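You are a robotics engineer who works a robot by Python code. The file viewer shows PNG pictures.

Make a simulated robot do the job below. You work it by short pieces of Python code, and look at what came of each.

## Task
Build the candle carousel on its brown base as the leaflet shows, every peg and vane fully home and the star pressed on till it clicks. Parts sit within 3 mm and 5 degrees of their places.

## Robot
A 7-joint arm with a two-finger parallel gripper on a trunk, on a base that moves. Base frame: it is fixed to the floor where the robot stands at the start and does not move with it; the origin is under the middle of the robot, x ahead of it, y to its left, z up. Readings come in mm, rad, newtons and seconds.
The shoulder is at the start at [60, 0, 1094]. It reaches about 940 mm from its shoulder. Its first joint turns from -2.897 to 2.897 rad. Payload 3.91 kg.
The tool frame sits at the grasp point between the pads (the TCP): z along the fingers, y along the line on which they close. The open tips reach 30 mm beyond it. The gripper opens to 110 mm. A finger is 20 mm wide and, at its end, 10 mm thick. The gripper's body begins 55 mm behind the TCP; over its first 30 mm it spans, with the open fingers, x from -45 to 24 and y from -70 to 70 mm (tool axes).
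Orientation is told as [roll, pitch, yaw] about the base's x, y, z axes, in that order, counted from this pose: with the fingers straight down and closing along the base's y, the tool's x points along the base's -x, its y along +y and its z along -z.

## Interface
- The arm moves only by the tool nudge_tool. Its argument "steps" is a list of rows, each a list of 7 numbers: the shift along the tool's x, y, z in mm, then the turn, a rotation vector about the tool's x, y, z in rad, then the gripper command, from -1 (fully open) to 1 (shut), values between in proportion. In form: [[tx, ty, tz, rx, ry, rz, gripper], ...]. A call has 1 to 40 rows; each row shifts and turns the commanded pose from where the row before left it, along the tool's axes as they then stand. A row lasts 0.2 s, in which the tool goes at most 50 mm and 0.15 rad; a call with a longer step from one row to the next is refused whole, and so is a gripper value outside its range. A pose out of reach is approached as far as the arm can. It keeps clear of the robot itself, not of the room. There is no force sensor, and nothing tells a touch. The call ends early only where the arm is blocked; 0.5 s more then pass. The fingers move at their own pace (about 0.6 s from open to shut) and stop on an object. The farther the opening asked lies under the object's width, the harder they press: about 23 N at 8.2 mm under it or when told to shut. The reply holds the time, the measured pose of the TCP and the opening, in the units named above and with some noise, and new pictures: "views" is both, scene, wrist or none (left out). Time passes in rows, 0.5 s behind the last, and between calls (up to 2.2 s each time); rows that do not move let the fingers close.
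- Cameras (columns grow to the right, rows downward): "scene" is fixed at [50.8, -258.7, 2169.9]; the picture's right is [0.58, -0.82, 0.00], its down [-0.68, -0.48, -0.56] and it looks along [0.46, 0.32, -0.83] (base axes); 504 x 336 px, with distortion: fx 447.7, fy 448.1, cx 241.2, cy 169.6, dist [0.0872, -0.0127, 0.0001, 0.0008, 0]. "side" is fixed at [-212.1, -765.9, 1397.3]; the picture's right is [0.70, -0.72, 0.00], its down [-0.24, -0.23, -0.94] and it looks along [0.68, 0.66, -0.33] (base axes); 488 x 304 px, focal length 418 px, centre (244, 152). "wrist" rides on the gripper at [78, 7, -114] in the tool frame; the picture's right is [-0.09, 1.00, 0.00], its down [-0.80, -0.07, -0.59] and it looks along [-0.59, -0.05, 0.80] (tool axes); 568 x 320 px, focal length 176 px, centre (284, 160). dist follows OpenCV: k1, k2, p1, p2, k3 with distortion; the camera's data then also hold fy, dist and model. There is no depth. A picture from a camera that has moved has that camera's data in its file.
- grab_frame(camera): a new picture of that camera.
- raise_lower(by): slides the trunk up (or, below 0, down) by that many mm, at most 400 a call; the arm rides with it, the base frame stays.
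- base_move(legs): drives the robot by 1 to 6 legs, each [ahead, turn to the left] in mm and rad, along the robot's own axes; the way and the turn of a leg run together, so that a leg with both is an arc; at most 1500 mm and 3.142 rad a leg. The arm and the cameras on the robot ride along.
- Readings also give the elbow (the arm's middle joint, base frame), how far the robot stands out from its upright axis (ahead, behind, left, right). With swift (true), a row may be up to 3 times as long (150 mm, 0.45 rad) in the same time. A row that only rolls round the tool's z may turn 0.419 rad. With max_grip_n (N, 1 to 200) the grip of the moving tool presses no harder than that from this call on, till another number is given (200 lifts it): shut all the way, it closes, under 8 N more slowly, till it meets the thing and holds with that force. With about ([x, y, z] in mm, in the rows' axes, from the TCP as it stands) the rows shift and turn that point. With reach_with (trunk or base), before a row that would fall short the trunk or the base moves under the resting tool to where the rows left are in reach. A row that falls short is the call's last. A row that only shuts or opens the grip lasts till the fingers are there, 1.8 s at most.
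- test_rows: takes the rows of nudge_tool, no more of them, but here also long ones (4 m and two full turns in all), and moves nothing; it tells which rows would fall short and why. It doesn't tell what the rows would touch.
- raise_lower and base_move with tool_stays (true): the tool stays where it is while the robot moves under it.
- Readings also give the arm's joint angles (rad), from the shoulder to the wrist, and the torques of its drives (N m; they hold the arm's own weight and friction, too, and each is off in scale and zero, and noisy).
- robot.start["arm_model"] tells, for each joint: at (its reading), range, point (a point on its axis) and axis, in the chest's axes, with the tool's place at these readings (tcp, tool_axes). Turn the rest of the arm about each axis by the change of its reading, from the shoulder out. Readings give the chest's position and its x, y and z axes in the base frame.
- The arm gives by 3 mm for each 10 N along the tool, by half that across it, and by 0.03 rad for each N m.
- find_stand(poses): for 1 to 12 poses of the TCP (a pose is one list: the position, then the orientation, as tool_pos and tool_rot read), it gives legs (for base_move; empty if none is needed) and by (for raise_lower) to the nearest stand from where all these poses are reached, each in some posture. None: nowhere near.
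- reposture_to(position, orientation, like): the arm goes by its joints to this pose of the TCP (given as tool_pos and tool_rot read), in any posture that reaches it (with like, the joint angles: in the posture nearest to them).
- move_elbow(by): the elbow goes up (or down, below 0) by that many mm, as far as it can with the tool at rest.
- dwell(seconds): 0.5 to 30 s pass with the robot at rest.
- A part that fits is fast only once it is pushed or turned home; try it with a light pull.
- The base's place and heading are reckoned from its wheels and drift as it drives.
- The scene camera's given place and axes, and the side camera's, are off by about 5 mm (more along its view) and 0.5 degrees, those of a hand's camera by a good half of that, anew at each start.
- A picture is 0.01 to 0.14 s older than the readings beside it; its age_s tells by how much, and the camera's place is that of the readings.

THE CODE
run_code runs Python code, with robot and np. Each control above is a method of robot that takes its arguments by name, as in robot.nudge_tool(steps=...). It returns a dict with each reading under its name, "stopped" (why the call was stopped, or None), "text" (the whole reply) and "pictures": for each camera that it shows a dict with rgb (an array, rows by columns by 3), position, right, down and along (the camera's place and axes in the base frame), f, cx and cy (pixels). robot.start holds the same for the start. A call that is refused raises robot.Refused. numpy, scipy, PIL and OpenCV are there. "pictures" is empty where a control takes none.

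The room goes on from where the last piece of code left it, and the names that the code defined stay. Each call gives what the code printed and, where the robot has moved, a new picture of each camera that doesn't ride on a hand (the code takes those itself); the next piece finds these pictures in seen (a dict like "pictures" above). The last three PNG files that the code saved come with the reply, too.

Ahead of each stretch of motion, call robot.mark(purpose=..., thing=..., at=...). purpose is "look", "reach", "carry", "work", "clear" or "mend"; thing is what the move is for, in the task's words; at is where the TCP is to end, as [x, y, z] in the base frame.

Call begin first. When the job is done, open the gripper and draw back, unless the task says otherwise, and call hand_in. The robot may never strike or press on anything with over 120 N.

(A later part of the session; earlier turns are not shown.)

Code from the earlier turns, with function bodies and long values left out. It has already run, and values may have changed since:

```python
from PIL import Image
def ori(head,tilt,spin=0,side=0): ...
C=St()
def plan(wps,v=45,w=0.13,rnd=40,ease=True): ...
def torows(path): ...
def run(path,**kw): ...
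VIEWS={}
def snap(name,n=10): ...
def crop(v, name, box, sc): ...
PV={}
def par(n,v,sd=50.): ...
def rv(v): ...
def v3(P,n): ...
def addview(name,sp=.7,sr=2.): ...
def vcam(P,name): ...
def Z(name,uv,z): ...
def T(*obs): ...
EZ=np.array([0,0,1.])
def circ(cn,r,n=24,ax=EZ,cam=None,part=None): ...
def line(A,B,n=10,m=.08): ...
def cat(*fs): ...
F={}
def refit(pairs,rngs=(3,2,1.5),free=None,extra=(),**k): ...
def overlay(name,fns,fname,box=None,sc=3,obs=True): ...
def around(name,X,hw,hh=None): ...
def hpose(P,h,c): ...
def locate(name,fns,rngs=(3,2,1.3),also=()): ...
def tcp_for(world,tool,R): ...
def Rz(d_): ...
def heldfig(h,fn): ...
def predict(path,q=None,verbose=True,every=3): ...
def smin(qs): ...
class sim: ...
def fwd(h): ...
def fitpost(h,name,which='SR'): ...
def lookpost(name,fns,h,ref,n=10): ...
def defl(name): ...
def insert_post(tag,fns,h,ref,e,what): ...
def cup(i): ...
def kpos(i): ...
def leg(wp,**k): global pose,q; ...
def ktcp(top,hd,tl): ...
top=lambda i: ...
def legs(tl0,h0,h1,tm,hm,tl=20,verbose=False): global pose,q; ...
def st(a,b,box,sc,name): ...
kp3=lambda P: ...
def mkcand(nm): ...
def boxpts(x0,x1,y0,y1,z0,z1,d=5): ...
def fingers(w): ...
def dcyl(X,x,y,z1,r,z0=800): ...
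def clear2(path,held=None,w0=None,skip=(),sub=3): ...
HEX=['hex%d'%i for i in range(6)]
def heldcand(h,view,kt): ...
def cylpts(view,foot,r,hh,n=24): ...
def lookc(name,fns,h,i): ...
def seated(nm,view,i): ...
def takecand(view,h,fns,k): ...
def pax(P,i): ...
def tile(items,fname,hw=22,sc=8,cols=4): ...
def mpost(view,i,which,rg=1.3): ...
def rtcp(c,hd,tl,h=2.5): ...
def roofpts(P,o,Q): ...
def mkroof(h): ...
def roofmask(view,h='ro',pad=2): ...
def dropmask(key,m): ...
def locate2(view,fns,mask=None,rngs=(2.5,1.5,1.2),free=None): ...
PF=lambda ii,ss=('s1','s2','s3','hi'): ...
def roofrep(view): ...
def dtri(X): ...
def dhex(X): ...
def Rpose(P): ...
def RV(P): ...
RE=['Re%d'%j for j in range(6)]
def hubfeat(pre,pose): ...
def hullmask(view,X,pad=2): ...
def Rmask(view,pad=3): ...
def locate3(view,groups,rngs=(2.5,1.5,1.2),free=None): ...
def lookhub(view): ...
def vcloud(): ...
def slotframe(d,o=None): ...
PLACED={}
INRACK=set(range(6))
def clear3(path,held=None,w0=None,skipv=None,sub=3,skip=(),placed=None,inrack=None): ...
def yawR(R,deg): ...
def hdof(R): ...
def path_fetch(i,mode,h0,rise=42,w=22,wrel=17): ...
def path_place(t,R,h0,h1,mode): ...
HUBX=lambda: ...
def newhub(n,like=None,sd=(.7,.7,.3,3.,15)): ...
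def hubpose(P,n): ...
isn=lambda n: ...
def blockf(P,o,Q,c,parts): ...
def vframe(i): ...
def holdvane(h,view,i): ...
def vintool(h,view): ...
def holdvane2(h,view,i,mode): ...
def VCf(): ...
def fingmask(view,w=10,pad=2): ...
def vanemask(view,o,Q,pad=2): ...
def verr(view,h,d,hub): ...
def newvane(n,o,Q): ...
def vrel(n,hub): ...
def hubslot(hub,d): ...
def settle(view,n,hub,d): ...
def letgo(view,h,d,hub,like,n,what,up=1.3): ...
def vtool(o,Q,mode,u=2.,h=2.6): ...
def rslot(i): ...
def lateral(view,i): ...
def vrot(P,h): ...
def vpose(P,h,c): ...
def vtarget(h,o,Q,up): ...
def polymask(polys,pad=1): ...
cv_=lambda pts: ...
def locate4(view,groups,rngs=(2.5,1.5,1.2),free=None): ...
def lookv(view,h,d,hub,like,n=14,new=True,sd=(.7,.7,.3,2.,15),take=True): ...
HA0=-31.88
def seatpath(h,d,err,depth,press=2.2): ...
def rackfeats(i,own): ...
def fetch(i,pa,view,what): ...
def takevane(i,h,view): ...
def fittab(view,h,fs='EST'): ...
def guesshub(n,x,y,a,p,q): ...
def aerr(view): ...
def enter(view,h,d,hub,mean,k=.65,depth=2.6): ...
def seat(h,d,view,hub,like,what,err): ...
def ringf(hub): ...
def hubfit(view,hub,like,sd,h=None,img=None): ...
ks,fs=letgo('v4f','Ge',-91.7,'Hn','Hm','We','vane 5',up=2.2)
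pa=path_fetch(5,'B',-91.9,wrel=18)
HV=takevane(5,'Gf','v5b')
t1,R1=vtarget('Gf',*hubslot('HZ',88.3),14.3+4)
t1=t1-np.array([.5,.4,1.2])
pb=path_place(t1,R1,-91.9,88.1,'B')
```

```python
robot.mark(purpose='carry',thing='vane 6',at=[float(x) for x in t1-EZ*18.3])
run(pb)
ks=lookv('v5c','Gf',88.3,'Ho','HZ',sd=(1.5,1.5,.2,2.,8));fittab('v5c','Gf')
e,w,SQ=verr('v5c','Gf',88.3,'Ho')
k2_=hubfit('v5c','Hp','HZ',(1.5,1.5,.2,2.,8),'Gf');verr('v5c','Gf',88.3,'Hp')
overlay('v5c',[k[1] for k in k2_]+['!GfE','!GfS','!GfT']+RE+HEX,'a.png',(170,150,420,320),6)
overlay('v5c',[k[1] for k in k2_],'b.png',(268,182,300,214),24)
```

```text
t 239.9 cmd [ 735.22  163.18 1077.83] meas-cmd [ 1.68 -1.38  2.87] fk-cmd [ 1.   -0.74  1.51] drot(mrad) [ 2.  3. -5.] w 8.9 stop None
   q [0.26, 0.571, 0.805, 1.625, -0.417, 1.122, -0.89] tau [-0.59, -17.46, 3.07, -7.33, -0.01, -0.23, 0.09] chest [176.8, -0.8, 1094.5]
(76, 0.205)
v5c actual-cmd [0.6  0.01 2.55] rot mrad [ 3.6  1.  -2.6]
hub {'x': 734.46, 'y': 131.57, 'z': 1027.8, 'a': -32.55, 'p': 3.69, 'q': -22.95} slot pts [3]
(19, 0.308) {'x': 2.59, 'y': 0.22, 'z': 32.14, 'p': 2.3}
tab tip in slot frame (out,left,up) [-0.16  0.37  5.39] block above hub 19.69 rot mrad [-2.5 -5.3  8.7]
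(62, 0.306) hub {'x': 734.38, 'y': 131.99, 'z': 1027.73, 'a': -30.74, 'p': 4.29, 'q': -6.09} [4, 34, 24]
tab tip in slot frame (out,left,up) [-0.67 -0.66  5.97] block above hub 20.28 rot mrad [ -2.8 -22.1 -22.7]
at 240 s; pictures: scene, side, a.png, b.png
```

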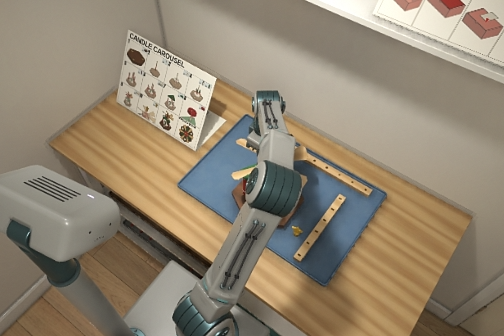

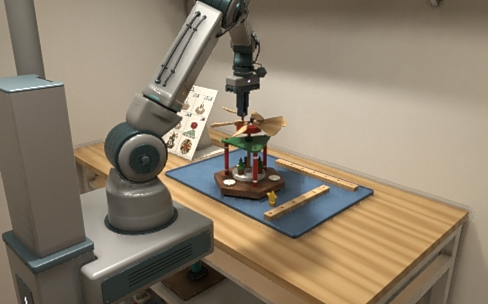

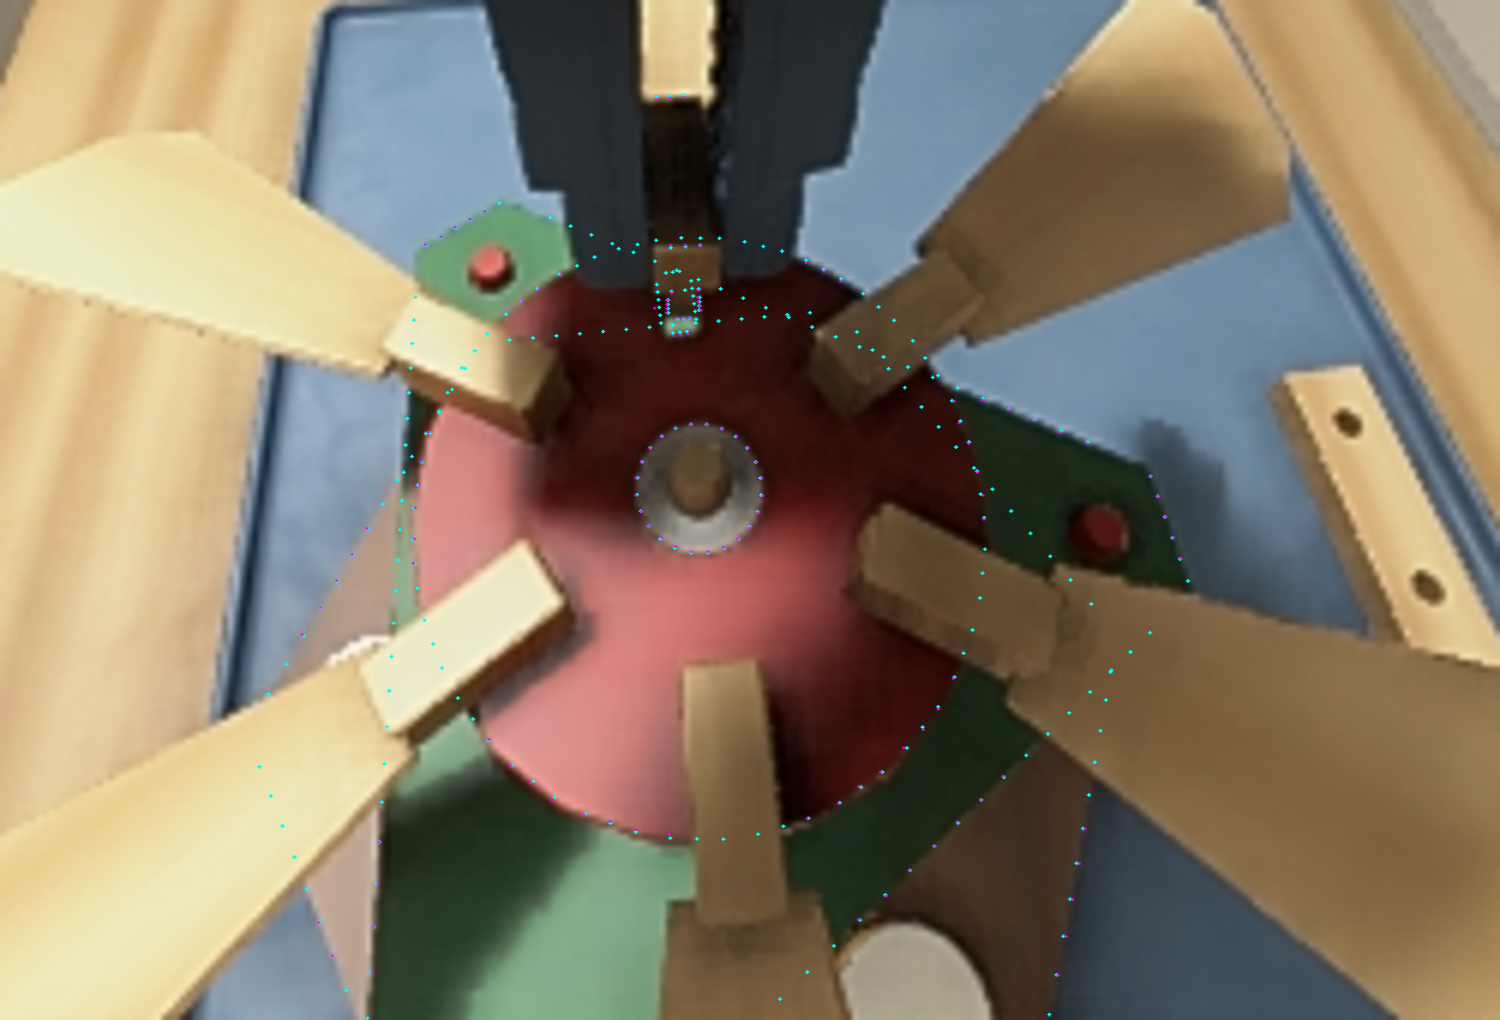

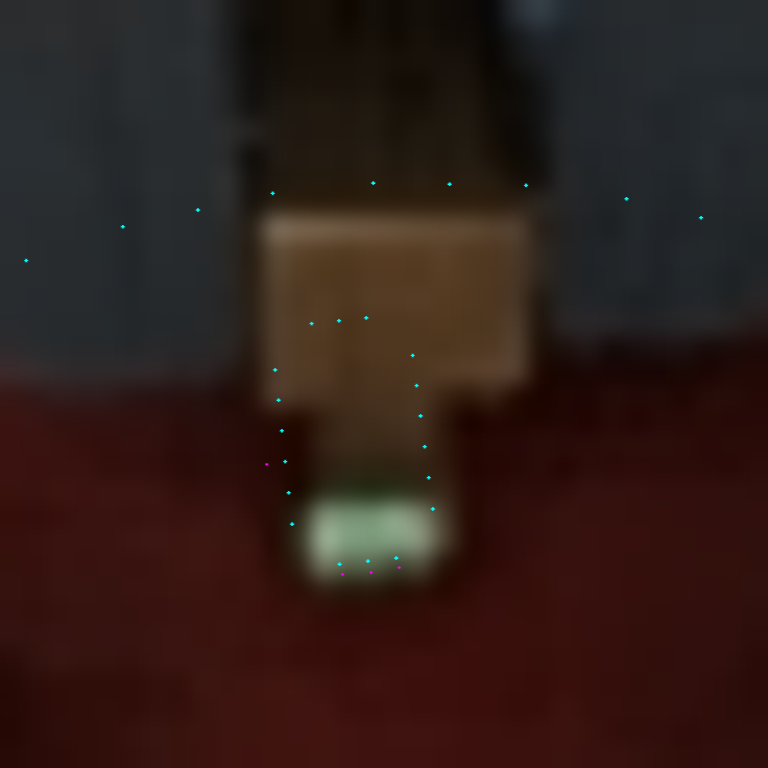

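```python
PV['Hoa']=-32.1;PV['Hoy']+=.08
enter('v5c','Gf',88.3,'Ho',np.array([.6,.3,1.9]))
ks=lookv('v5d','Gf',88.3,'Hq','Ho',sd=(1,1,.2,.3,8))
e,w,SQ=verr('v5d','Gf',88.3,'Hq')
v=VIEWS['v5d'];crop({'rgb':np.clip(np.sqrt(v['f32'])*16,0,255).astype(np.uint8)},'b.png',(268,182,300,214),24)
```

```text
tab tip in slot frame (out,left,up) [-0.23  0.13  5.39] block above hub 19.69 rot mrad [-2.6 -5.3  0.9]
expected offset [-0.05  0.14  5.17]
t 240.7 cmd [ 735.33  163.4  1070.06] meas-cmd [ 1.97 -0.6   1.64] fk-cmd [ 1.3 -1.3  2.1] drot(mrad) [ 0.  2. -6.] w 8.9 stop None
   q [0.257, 0.579, 0.799, 1.634, -0.424, 1.107, -0.885] tau [-0.35, -17.58, 3.31, -7.11, 0.02, -0.24, 0.1] chest [176.9, -0.7, 1094.5]
(75, 0.202)
v5d actual-cmd [0.76 0.02 2.14] rot mrad [ 3.1  1.6 -3.6]
hub {'x': 734.43, 'y': 131.71, 'z': 1027.69, 'a': -32.15, 'p': 3.93, 'q': -18.62} slot pts []
tab tip in slot frame (out,left,up) [-0.25 -0.15 -2.56] block above hub 11.75 rot mrad [-2.1 -9.1  0.8]
at 241 s; pictures: scene, side, b.png
```

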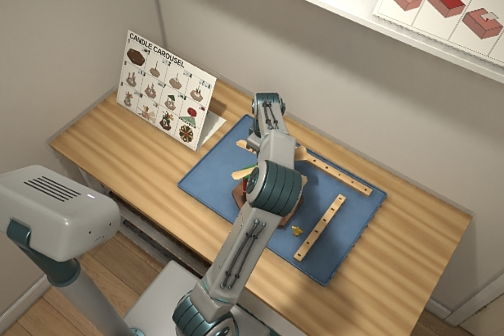

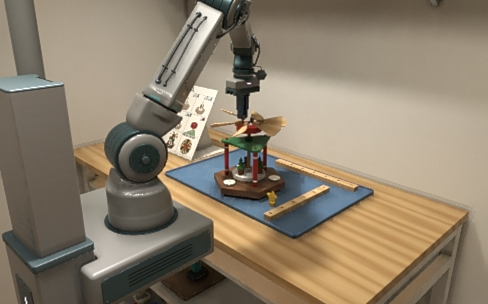

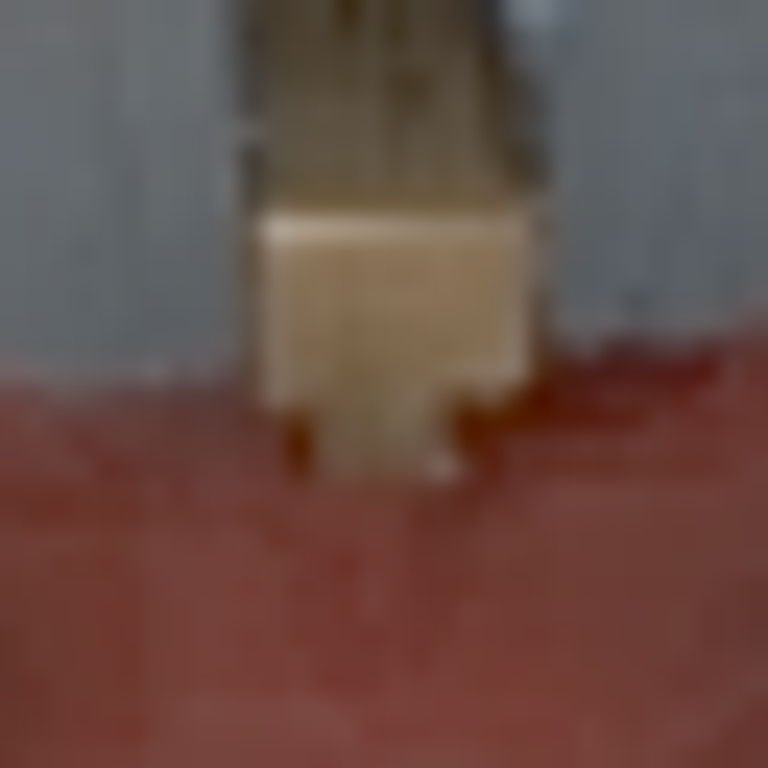

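```python
ks,_=seat('Gf',HA0+120,'v5e','Hr','Hq','vane 6',(.7,.1,2.0))
crop(VIEWS['v5e'],'a.png',(170,140,420,320),6)
```

```text
lateral [-0.22  1.85 -0.  ] down -14.267192264722325 turn [-25.  -0.   0.]
t 242.0 cmd [ 735.11  165.24 1055.8 ] meas-cmd [ 1.39 -0.44  4.9 ] fk-cmd [ 1.93 -0.73  4.83] drot(mrad) [-0. -3. -4.] w 8.9 stop None
   q [0.227, 0.592, 0.777, 1.642, -0.456, 1.093, -0.857] tau [0.08, -15.65, 2.2, -5.85, 0.09, -0.06, 0.0] chest [176.6, -0.8, 1094.6]
(61, 0.307)
v5e actual-cmd [0.96 0.6  4.47] rot mrad [ 2.1 -2.2 -4.2]
hub {'x': 733.06, 'y': 131.94, 'z': 1027.79, 'a': -32.5, 'p': -49.93, 'q': -1.42} slot pts []
tab tip in slot frame (out,left,up) [  0.82  -0.73 -14.15] block above hub 0.14 rot mrad [47.7  1.3  6.5]
at 242 s; pictures: scene, side, a.png
```

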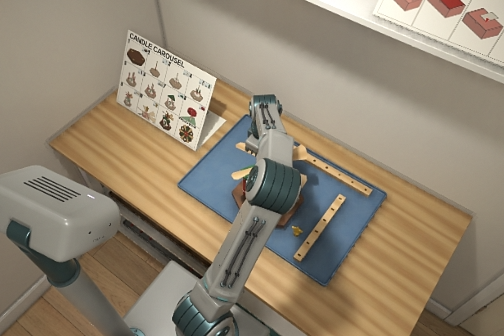

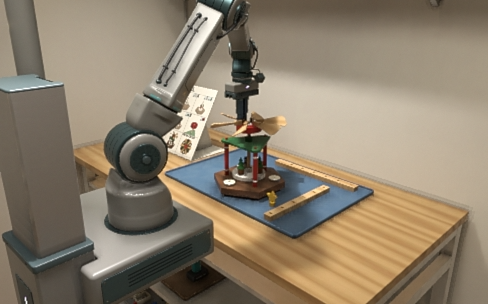

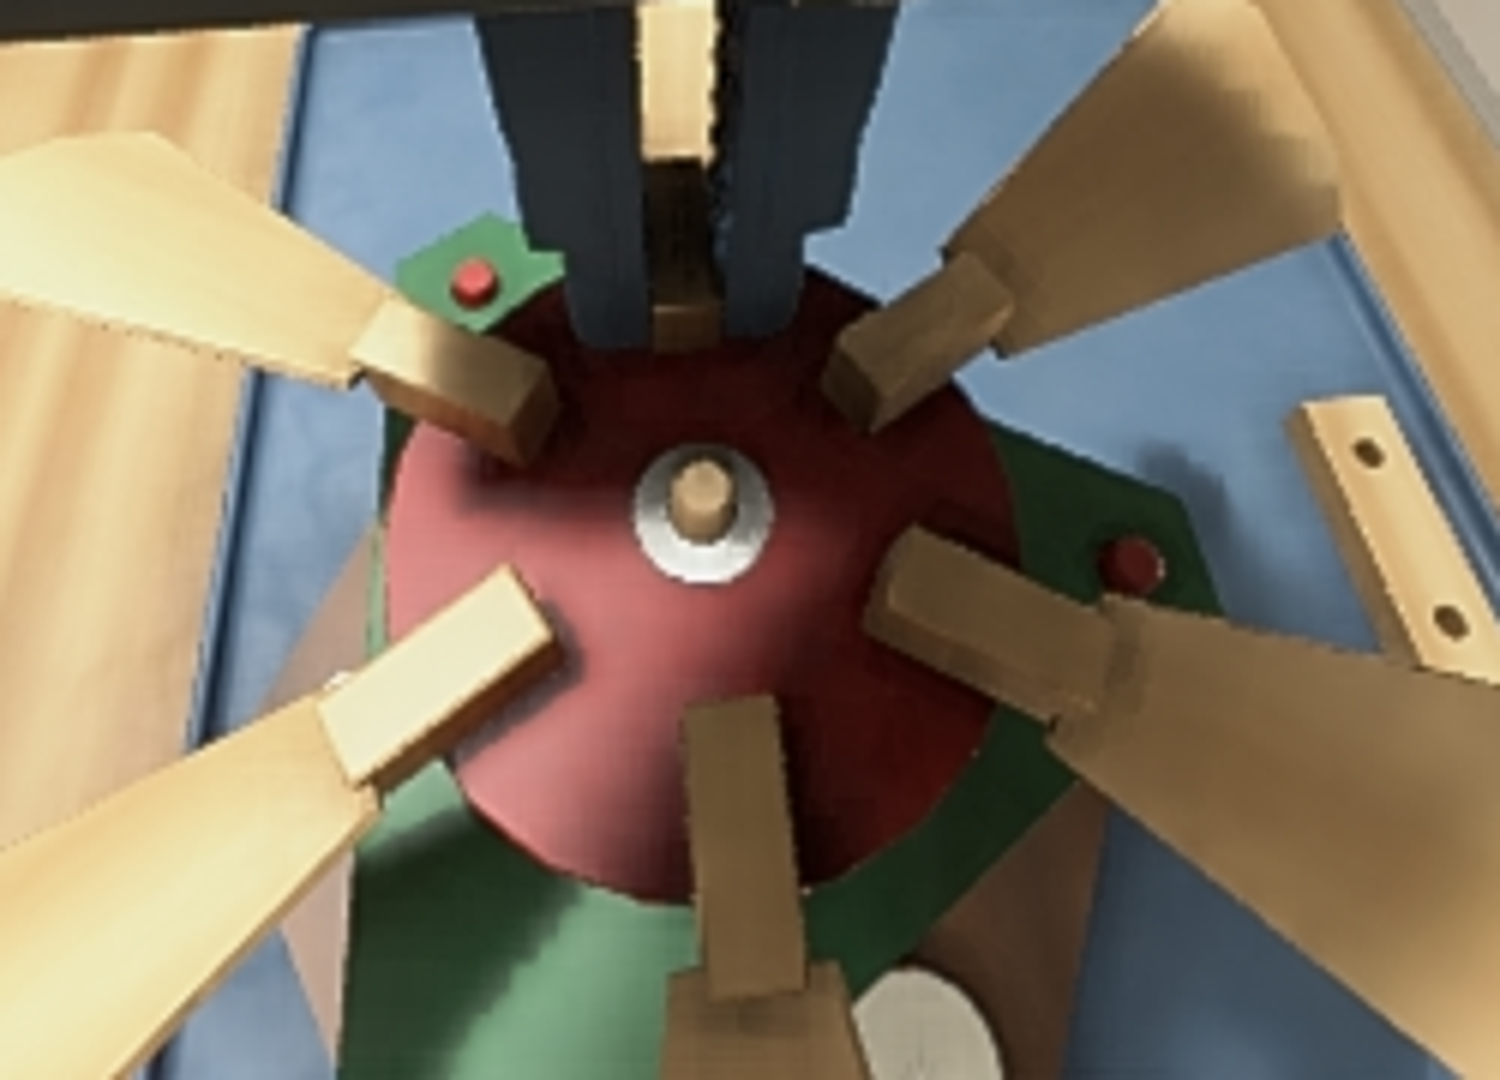

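```python
ks,fs=letgo('v5f','Gf',88.3,'Hs','HY','Wf','vane 6',up=2.2)
ks=hubfit('v5f','Hs','HY',(1.5,1.5,.2,.5,8))
fs=settle('v5f','Wf','Hs',88.3)
for n_,d_ in(('Wa',28.3),('Wb',148.3),('Wc',-31.7),('Wd',-151.7),('We',-91.7)): settle('v5f',n_,'Hs',d_)
overlay('v5f',[k[1] for k in ks if k[1][0]=='H']+fs+[a+b for a in('Wa','Wb','Wc','Wd','We') for b in('_t','_b')],'b.png',(130,125,440,320),6)
tile([(v_,np.array([676,-18,838.]),[]) for v_ in('v0a','v2a','v3a','v4a','k2c','k0d')],'a.png',42,7,cols=3)
```

```text
t 242.6 cmd [ 735.11  165.24 1058.  ] meas-cmd [ 0.79 -2.04  1.2 ] fk-cmd [ 0.41 -1.4   1.54] drot(mrad) [-0. -3. -4.] w 18.0 stop None
   q [0.229, 0.59, 0.777, 1.648, -0.454, 1.091, -0.857] tau [0.17, -18.5, 3.52, -6.87, 0.17, -0.11, 0.03] chest [176.7, -0.8, 1094.4]
(66, 0.222)
v5f actual-cmd [0.09 0.14 2.38] rot mrad [ 1.4 -2.6 -3.3]
hub {'x': 734.36, 'y': 131.88, 'z': 1027.65, 'a': -32.37, 'p': -5.19, 'q': 1.8} slot pts []
Wf dir 87.0 in slot frame [0.35 0.35 1.21] rot mrad [  3.  25. -11.]
(58, 0.238) hub {'x': 734.35, 'y': 131.94, 'z': 1027.74, 'a': -32.09, 'p': 4.15, 'q': 4.24} [34, 24]
Wf dir 87.1 in slot frame [0.3  0.27 1.18] rot mrad [ -0.  22. -14.]
Wa dir 27.9 in slot frame [ 0.4  -0.26  1.23] rot mrad [11. 40. -1.]
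Wb dir 147.4 in slot frame [0.22 0.33 1.39] rot mrad [ 6. 49. -9.]
Wc dir -33.5 in slot frame [0.2  0.04 1.66] rot mrad [ 38.  -4. -25.]
Wd dir -152.8 in slot frame [-0.02  0.65  0.75] rot mrad [ 40.  44. -14.]
We dir -93.6 in slot frame [-0.58  0.42  1.1 ] rot mrad [ 28.  36. -27.]
at 243 s; pictures: scene, side, b.png, a.png
```

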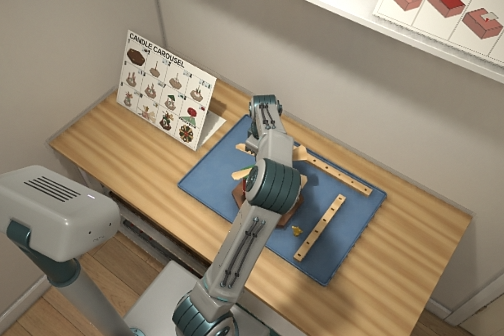

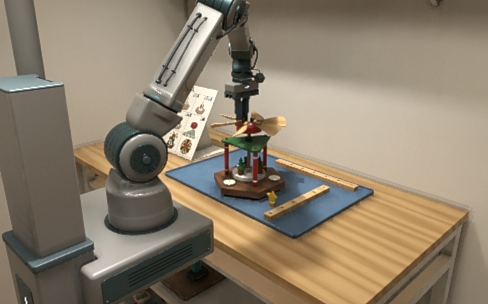

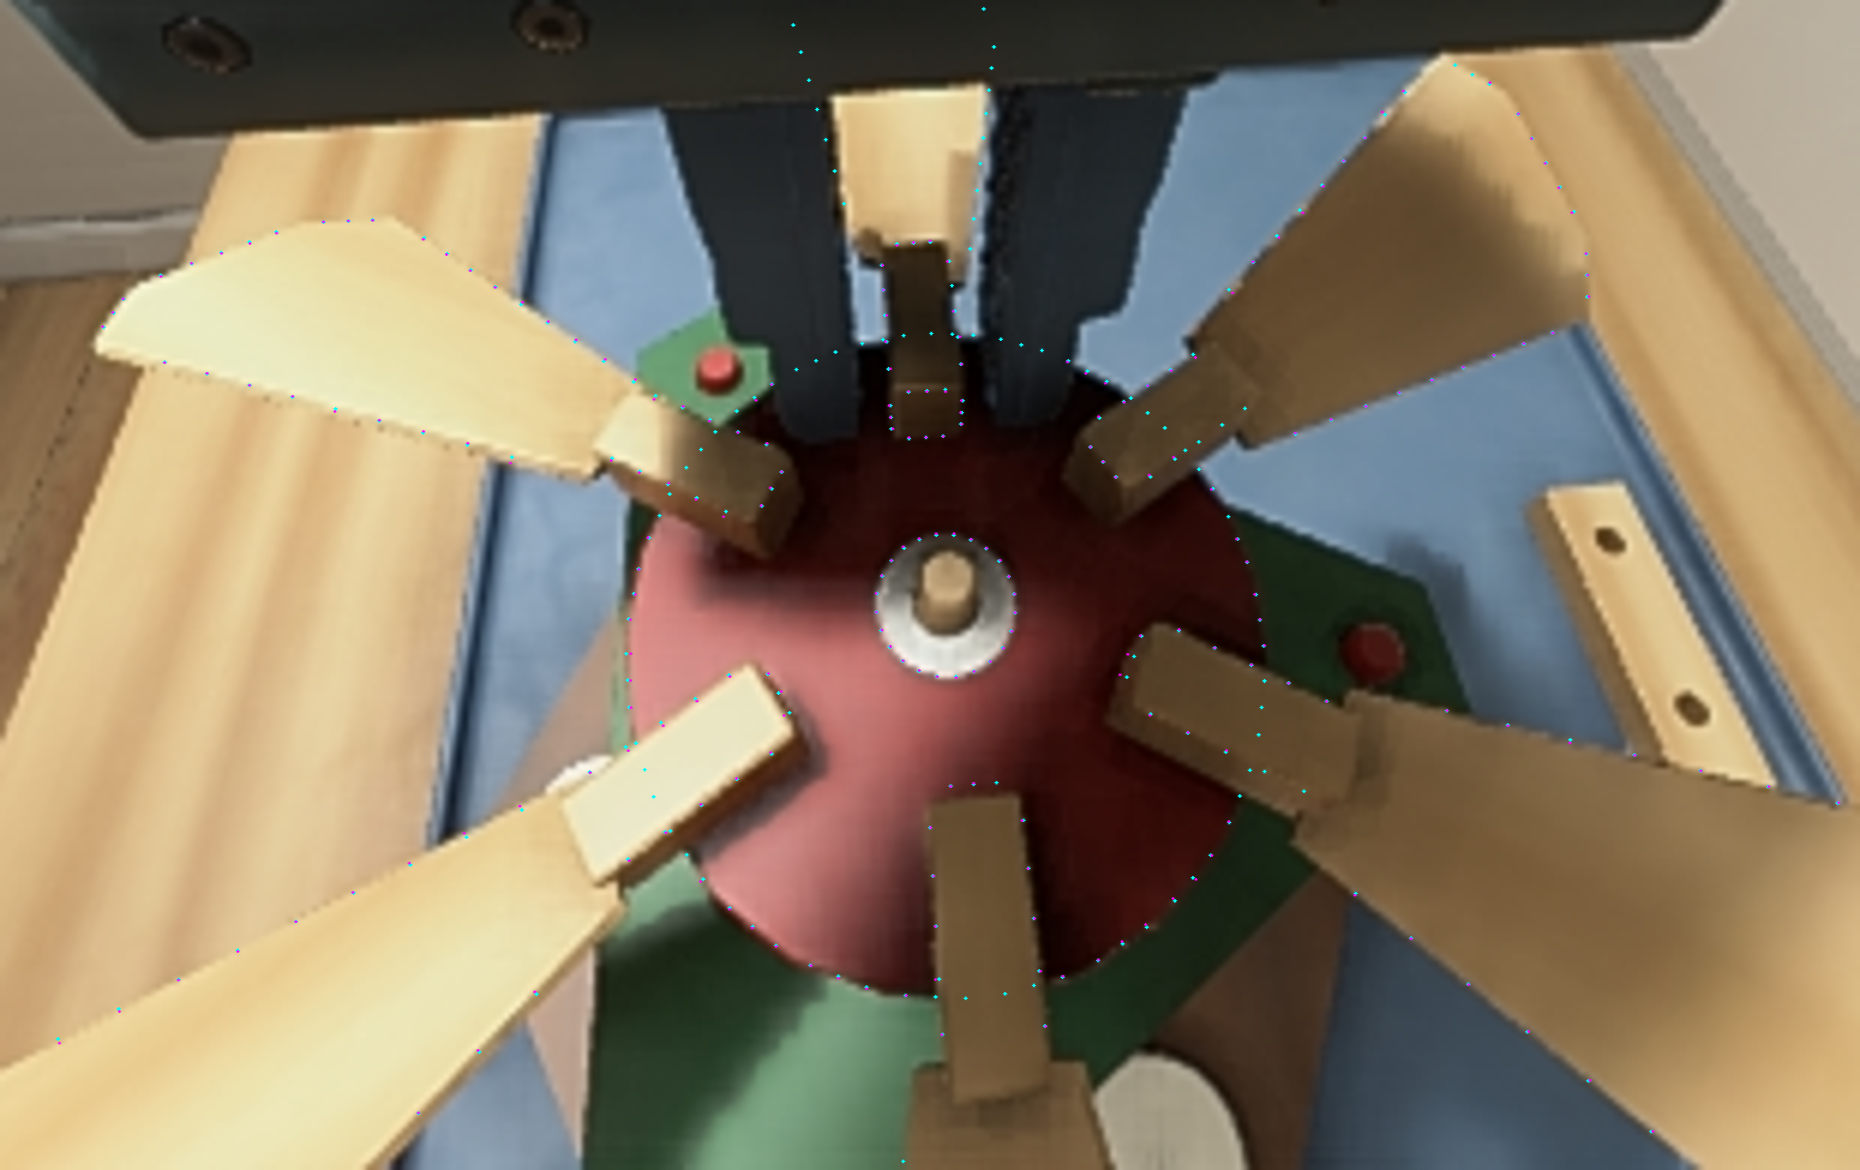

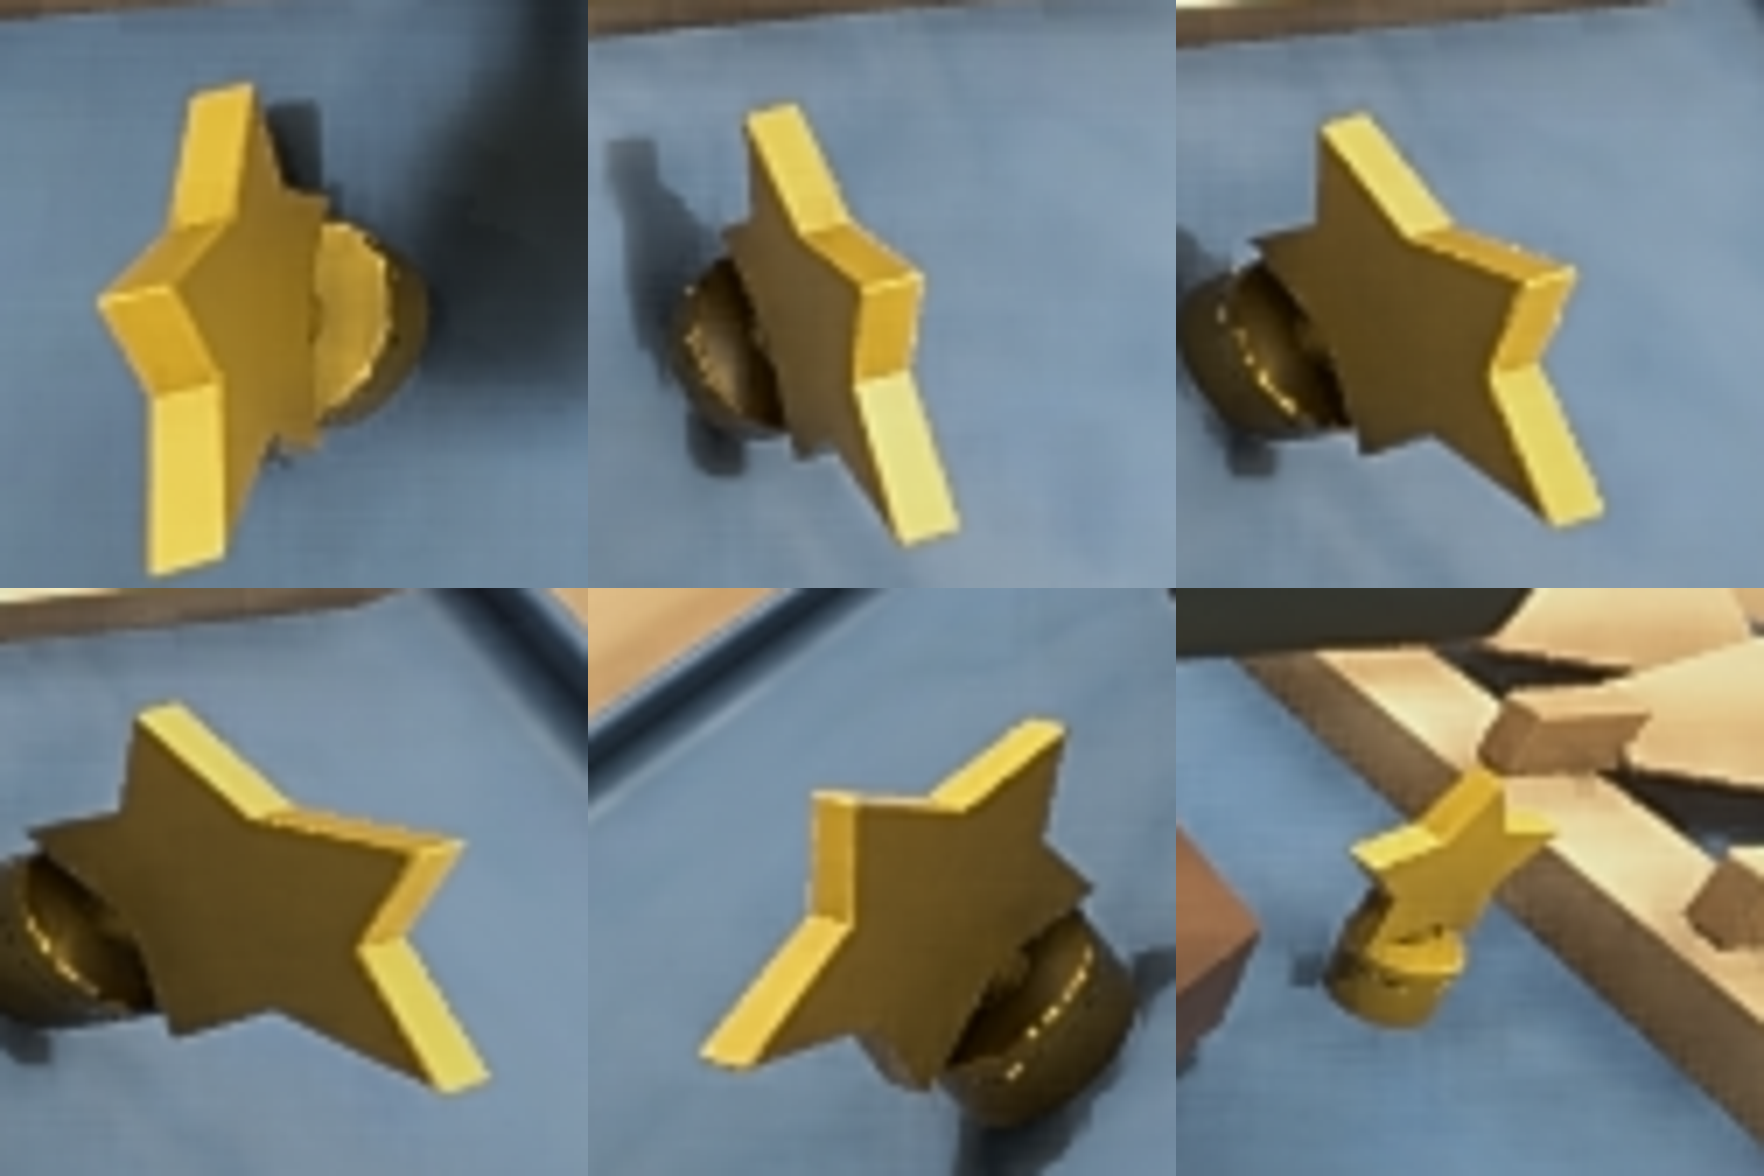

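```python
X0=np.array([676,-18,838.])
def tp(v_,x,y,ox=0,oy=0):
    b=around(v_,X0,42);return (v_,(b[0]+(x-ox)/7-.5,b[1]+(y-oy)/7-.5))
for nm,a,b in[('top+x',(100,298),(1528,283)),('top-x',(165,287),(1576,268)),('far+x',(190,100),(1320,125)),('far-x',(252,83),(1365,113)),('near+x',(150,577),(1555,528)),('near-x',(224,556),(1603,512))]:
    print(nm,T(tp('v0a',*a),tp('v3a',*b,1176)))
```

```text
top+x (array([684.86, -17.95, 856.94]), [array([-0. ,  0.3]), array([-0.1, -0.2])])
top-x (array([679.85, -18.31, 857.01]), [array([ 0. , -0.2]), array([0.1, 0.2])])
far+x (array([686.73, -36.3 , 843.47]), [array([ 0. , -0.3]), array([0.1, 0.2])])
far-x (array([681.09, -37.05, 843.32]), [array([ 0. , -0.1]), array([0. , 0.1])])
near+x (array([683.66,   0.93, 843.4 ]), [array([-0. ,  0.1]), array([-0. , -0.1])])
near-x (array([678.16,   0.36, 842.96]), [array([-0. ,  0.2]), array([-0.1, -0.1])])
at 243 s; pictures: none, as the robot has not moved
```

```python
for k,x,s in[('Yx',682.4,2),('Yy',-18.1,2),('Yz',807.4,.3),('Ya',94.6,3),('yc',29.8,2),('yR',19.9,1),('yr',10,1.5),('yt',2.8,.7),('ys',9.5,1.5),('yh',12,3)]: par(k,x,s)
def starV(P,o,Q,s):
    return [o+Q@np.array([(P['yR'] if j%2==0 else P['yr'])*np.sin(j*np.pi/5),s*P['yt'],P['yc']+(P['yR'] if j%2==0 else P['yr'])*np.cos(j*np.pi/5)]) for j in range(10)]
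def camp(c): return c['C'] if 'C' in c else None
print(vcam(PV,'v0a').keys())
```

```text
dict_keys(['o', 'M', 'f', 'fy', 'cx', 'cy', 'dist', 'p', 'R'])
at 243 s; pictures: none, as the robot has not moved
```

```python
def starfeat(P,o,Q,c):
    cl=Q.T@(c['o']-o);s=1 if cl[1]>0 else -1;A=starV(P,o,Q,s);B=starV(P,o,Q,-s);fs=[]
    for j in(0,1,2,3,6,7,8,9):
        a,b=A[j],A[(j+1)%10];n=np.cross(b-a,Q[:,1]);n=n/np.linalg.norm(n);ce=o+Q[:,2]*P['yc']
        if n@((a+b)/2-ce-Q[:,1]*s*P['yt'])<0: n=-n
        v=c['o']-(a+b)/2;v=v/np.linalg.norm(v)
        if abs(cl[1])>15 or n@v>.3: fs.append(line(a,b,5,.15))
        if n@v>.25 and j in(0,1,8,9): fs.append(line(B[j],B[(j+1)%10],5,.15))
    for j in(2,8):
        if j==2 or j==8: fs.append(line(A[j],B[j],2,.3))
    return cat(*fs)
Ypose=lambda P:(v3(P,'Y'),Rz(P['Ya']))
F['Ystar']=lambda P,c:starfeat(P,*Ypose(P),c)
F['Yfoot']=lambda P,c:circ(v3(P,'Y'),P['ys'],14,EZ,c,(-70,70))
F['Ytop']=lambda P,c:circ(v3(P,'Y')+EZ*P['yh'],P['ys'],12,EZ,c,(-50,50))
locate('k2c',HEX+['cup2'])
vs=['v0a','v2a','v3a','v4a','k2c','k0d']
ys=('Yx','Yy','Ya','yc','yR','yr','yt')
print(refit([(v_,'Ystar') for v_ in vs],(3,2,1.3),free=lambda n:n in ys))
print(refit([(v_,f) for v_ in vs for f in('Yfoot',)],(3,2,1.3),free=lambda n:n=='ys'))
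print(refit([(v_,f) for v_ in vs for f in('Ytop',)],(3,2,1.3),free=lambda n:n=='yh'))
print({k:round(float(PV[k]),2) for k in ys+('ys','yh','Yz')})
tile([(v_,np.array([682,-18,832.]),['Ystar','Yfoot','Ytop']) for v_ in vs],'a.png',42,7,cols=3)
```

```text
k2c actual-cmd [-1.67  1.1   1.56] rot mrad [-0.6 -0.5 -1.2]
(370, 0.199)
(82, 0.364)
(71, 0.485)
{'Yx': 682.01, 'Yy': -17.72, 'Ya': 94.32, 'yc': 29.64, 'yR': 19.66, 'yr': 10.81, 'yt': 2.84, 'ys': 9.57, 'yh': 12.96, 'Yz': 807.4}
at 243 s; pictures: a.png
```

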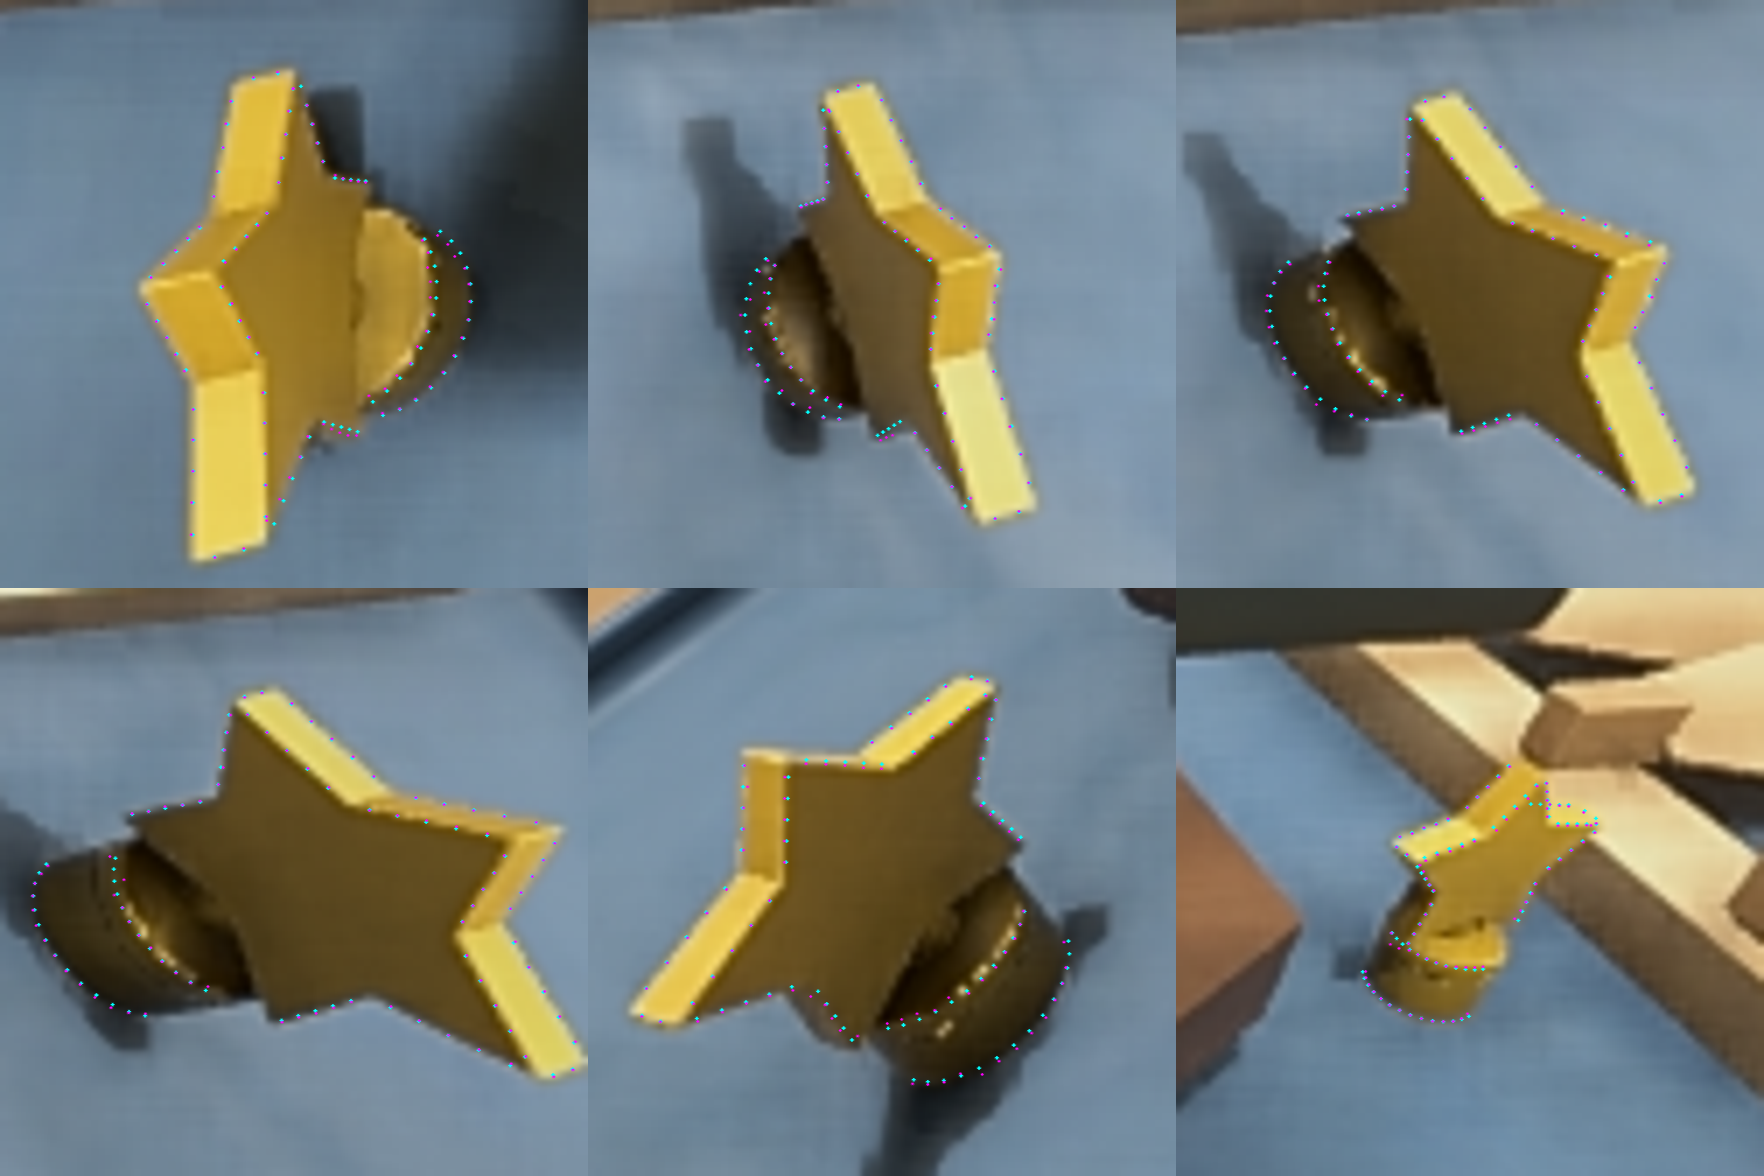

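```python
HUBO=np.array([734.4,131.95,1027.8])
for d_ in list(PLACED): 
    o,Q=slotframe(d_);PLACED[d_]=(o+EZ*1,Q@rv([0,.04,0]))
TL_=14;Yo=v3(PV,'Y');hdS=PV['Ya']
Rs_=ori(hdS,TL_);ts=tcp_for(Yo+EZ*(13+1.6)-fwd(hdS)*1.5,(10,0,30),Rs_)-np.array([-.4,.8,1.4])
pa=plan([(C.p+EZ*44,None,18),((705,20,1112),ori(90,6),22),((686,-58,1085),Rs_),((685,-52,925),),(ts+EZ*42-fwd(hdS)*4,),(ts+EZ*22,),(ts,)],v=[22,45,45,45,30,20,12],rnd=[14,50,40,30,10,0,0])
print(ts);qs=predict(pa);clear3(pa,skip=('star',))
def starpts(o,Q):
    X=np.array(starV(PV,o,Q,1)+starV(PV,o,Q,-1));a=np.linspace(0,2*np.pi,16,endpoint=False)
    return np.vstack([X]+[o+np.c_[10*np.cos(a),10*np.sin(a),np.full(16,z)]@Q.T for z in(0,6,13)])
HS=(starpts(Yo,Rz(hdS))-(ts+[-.4,.8,1.4]))@Rs_
Rn=ori(88.1,TL_);tn=tcp_for(np.array([734.6,132.1,1040.3+4])+EZ*14.6-fwd(88.1)*1.5,(10,0,30),Rn)
with sim(ts,Rs_):
    pb=plan([(ts+EZ*32,),((685,-52,930),),((688,-56,1105),),((720,60,1122),Rn),(tn+EZ*12-fwd(88)*6,),(tn+EZ*4,),(tn,)],v=[18,35,45,45,35,15,8],rnd=[14,30,50,40,8,0,0])
    q2=predict(pb+[(tn-EZ*20,Rn,1)],qs[-1]);clear3(pb,HS,6,skip=('star',));print(smin(qs),smin(q2))
```

```text
[682.33 -17.58 852.13]
rows 16 end q [ 0.64  0.83  0.62  2.01 -0.43  0.51 -1.44] elbow [ 491. -162. 1328.] 
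 margin [1.92 1.23 1.64 0.55 2.42 0.85 1.37] max step [0.14 0.07 0.06 0.07 0.06 0.1  0.18] 
 clear(arm,hand) {'spindle': (144, 82), 'tree1': (169, 106), 'snow': (214, 133), 'tree2': (151, 69), 'P0': (182, 120), 'P2': (89, 44), 'P1': (215, 146)}
  clear {'fing/slot88': 2.5, 'fing/hub': 3.7, 'fing/slot148': 5.7, 'fing/slot28': 5.9, 'body/slot-92': 16.9, 'fing/spindle': 18.6, 'fing/base': 23.8}
rows 15 end q [ 0.47  0.56  0.87  1.73 -0.23  0.96 -1.11] elbow [ 448.  -73. 1404.] 
 margin [1.92 1.25 1.61 0.55 2.44 0.91 1.37] max step [0.11 0.07 0.06 0.06 0.06 0.11 0.14] 
 clear(arm,hand) {'spindle': (145, 83), 'tree1': (174, 106), 'snow': (218, 134), 'tree2': (156, 69), 'P0': (185, 120), 'P2': (93, 44), 'P1': (217, 160)}
  clear {'held/spindle': 5.1, 'held/slot-92': 12.1, 'held/slot88': 13.1, 'held/slot28': 13.1, 'held/slot-32': 13.3, 'held/slot148': 13.4, 'held/slot-152': 13.6, 'held/hub': 16.8, 'fing/spindle': 17.9, 'body/slot-92': 18.0, 'fing/slot-32': 19.3, 'fing/slot-152': 19.5, 'fing/slot28': 19.7, 'fing/slot148': 19.9, 'fing/slot88': 21.3, 'fing/base': 24.6}
0.1652318601454293 0.16217458125695633
at 243 s; pictures: none, as the robot has not moved
```

```python
import inspect
print(len(pa))
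for p,R,g in pa: print(p.round(1), (R[:,2]).round(2), round((1-g)*55,1))
clear3(pa,skip=('star',))
print(robot.test_rows(steps=torows(pa))['text'][:600])
print(INRACK, list(PLACED))
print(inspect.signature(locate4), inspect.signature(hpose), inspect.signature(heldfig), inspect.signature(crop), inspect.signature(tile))
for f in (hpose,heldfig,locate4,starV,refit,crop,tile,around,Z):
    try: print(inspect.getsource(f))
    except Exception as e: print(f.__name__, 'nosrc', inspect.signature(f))
```

```text
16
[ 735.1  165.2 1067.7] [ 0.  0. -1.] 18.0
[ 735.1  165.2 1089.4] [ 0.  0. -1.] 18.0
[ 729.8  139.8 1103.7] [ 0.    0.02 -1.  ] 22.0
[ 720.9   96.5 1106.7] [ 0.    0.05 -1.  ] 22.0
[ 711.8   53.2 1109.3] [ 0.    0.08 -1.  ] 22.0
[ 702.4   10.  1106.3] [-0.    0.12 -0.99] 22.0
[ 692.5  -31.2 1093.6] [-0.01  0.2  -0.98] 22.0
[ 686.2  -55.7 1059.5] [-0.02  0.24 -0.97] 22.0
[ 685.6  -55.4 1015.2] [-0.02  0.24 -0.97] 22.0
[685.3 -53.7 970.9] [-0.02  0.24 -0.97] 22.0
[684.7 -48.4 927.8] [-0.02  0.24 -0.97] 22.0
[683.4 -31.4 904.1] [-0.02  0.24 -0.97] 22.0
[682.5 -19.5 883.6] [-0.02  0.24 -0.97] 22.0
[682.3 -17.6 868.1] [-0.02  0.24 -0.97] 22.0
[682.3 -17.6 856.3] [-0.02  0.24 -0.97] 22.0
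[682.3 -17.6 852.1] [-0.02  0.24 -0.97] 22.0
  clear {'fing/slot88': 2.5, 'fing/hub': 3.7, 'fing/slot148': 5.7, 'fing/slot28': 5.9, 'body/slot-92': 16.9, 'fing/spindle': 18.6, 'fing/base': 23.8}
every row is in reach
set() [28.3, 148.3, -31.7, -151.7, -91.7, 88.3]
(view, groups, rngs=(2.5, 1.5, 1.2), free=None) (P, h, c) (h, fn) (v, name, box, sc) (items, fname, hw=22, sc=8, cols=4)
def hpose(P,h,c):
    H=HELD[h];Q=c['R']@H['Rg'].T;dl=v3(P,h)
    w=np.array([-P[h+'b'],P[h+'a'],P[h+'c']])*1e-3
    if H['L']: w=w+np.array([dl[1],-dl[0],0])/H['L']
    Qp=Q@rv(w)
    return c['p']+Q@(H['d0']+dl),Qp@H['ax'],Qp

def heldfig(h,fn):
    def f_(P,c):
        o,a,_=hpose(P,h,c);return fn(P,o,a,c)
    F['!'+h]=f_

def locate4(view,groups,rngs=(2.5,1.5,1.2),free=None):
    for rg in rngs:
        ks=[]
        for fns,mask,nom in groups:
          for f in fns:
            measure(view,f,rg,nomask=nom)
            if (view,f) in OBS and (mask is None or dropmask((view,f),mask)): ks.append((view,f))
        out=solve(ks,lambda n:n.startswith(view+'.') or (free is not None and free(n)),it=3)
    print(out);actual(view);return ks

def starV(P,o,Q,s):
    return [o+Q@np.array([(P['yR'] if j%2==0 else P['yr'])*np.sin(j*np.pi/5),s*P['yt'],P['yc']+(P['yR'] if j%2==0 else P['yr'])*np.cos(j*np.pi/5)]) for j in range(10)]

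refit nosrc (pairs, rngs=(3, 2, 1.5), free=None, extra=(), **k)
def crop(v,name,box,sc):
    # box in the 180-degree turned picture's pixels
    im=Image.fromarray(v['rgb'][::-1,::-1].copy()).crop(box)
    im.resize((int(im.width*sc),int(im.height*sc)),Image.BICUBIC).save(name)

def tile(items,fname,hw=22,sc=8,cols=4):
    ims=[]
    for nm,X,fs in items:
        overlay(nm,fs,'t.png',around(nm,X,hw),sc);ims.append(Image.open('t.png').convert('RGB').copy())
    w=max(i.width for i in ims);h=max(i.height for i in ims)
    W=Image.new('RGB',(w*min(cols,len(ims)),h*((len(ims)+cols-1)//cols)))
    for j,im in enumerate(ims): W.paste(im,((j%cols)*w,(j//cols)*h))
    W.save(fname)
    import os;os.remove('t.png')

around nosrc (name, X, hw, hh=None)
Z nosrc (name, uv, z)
at 243 s; pictures: scene, side
```

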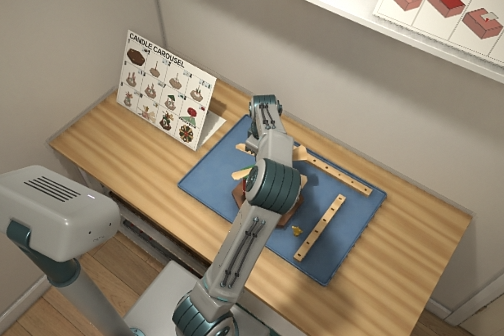

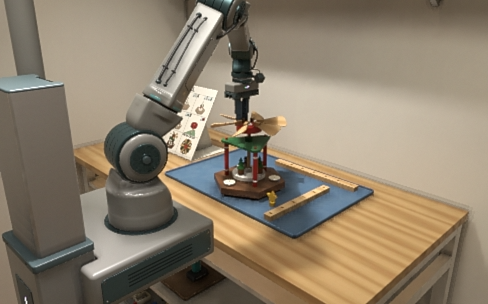

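```python
robot.mark(purpose='reach',thing='star',at=[float(x) for x in ts])
r=run(pa)
v=snap('y1',14);addview('y1',1.5,3)
crop(v,'a.png',(134,40,434,280),3.5)
Image.fromarray(v['rgb'][::-1,::-1].copy()).resize((1136,640),Image.BICUBIC).save('b.png')
```

```text
t 246.3 cmd [682.33 -17.58 852.13] meas-cmd [ 0.67 -0.22  2.57] fk-cmd [0.77 0.73 2.56] drot(mrad) [-1.  3. -1.] w 22.0 stop None
   q [0.649, 0.833, 0.634, 2.007, -0.45, 0.52, -1.415] tau [-0.5, -19.1, 3.52, -3.54, 0.17, -0.28, 0.07] chest [177.2, -0.6, 1095.5]
at 246 s; pictures: scene, side, a.png, b.png
```

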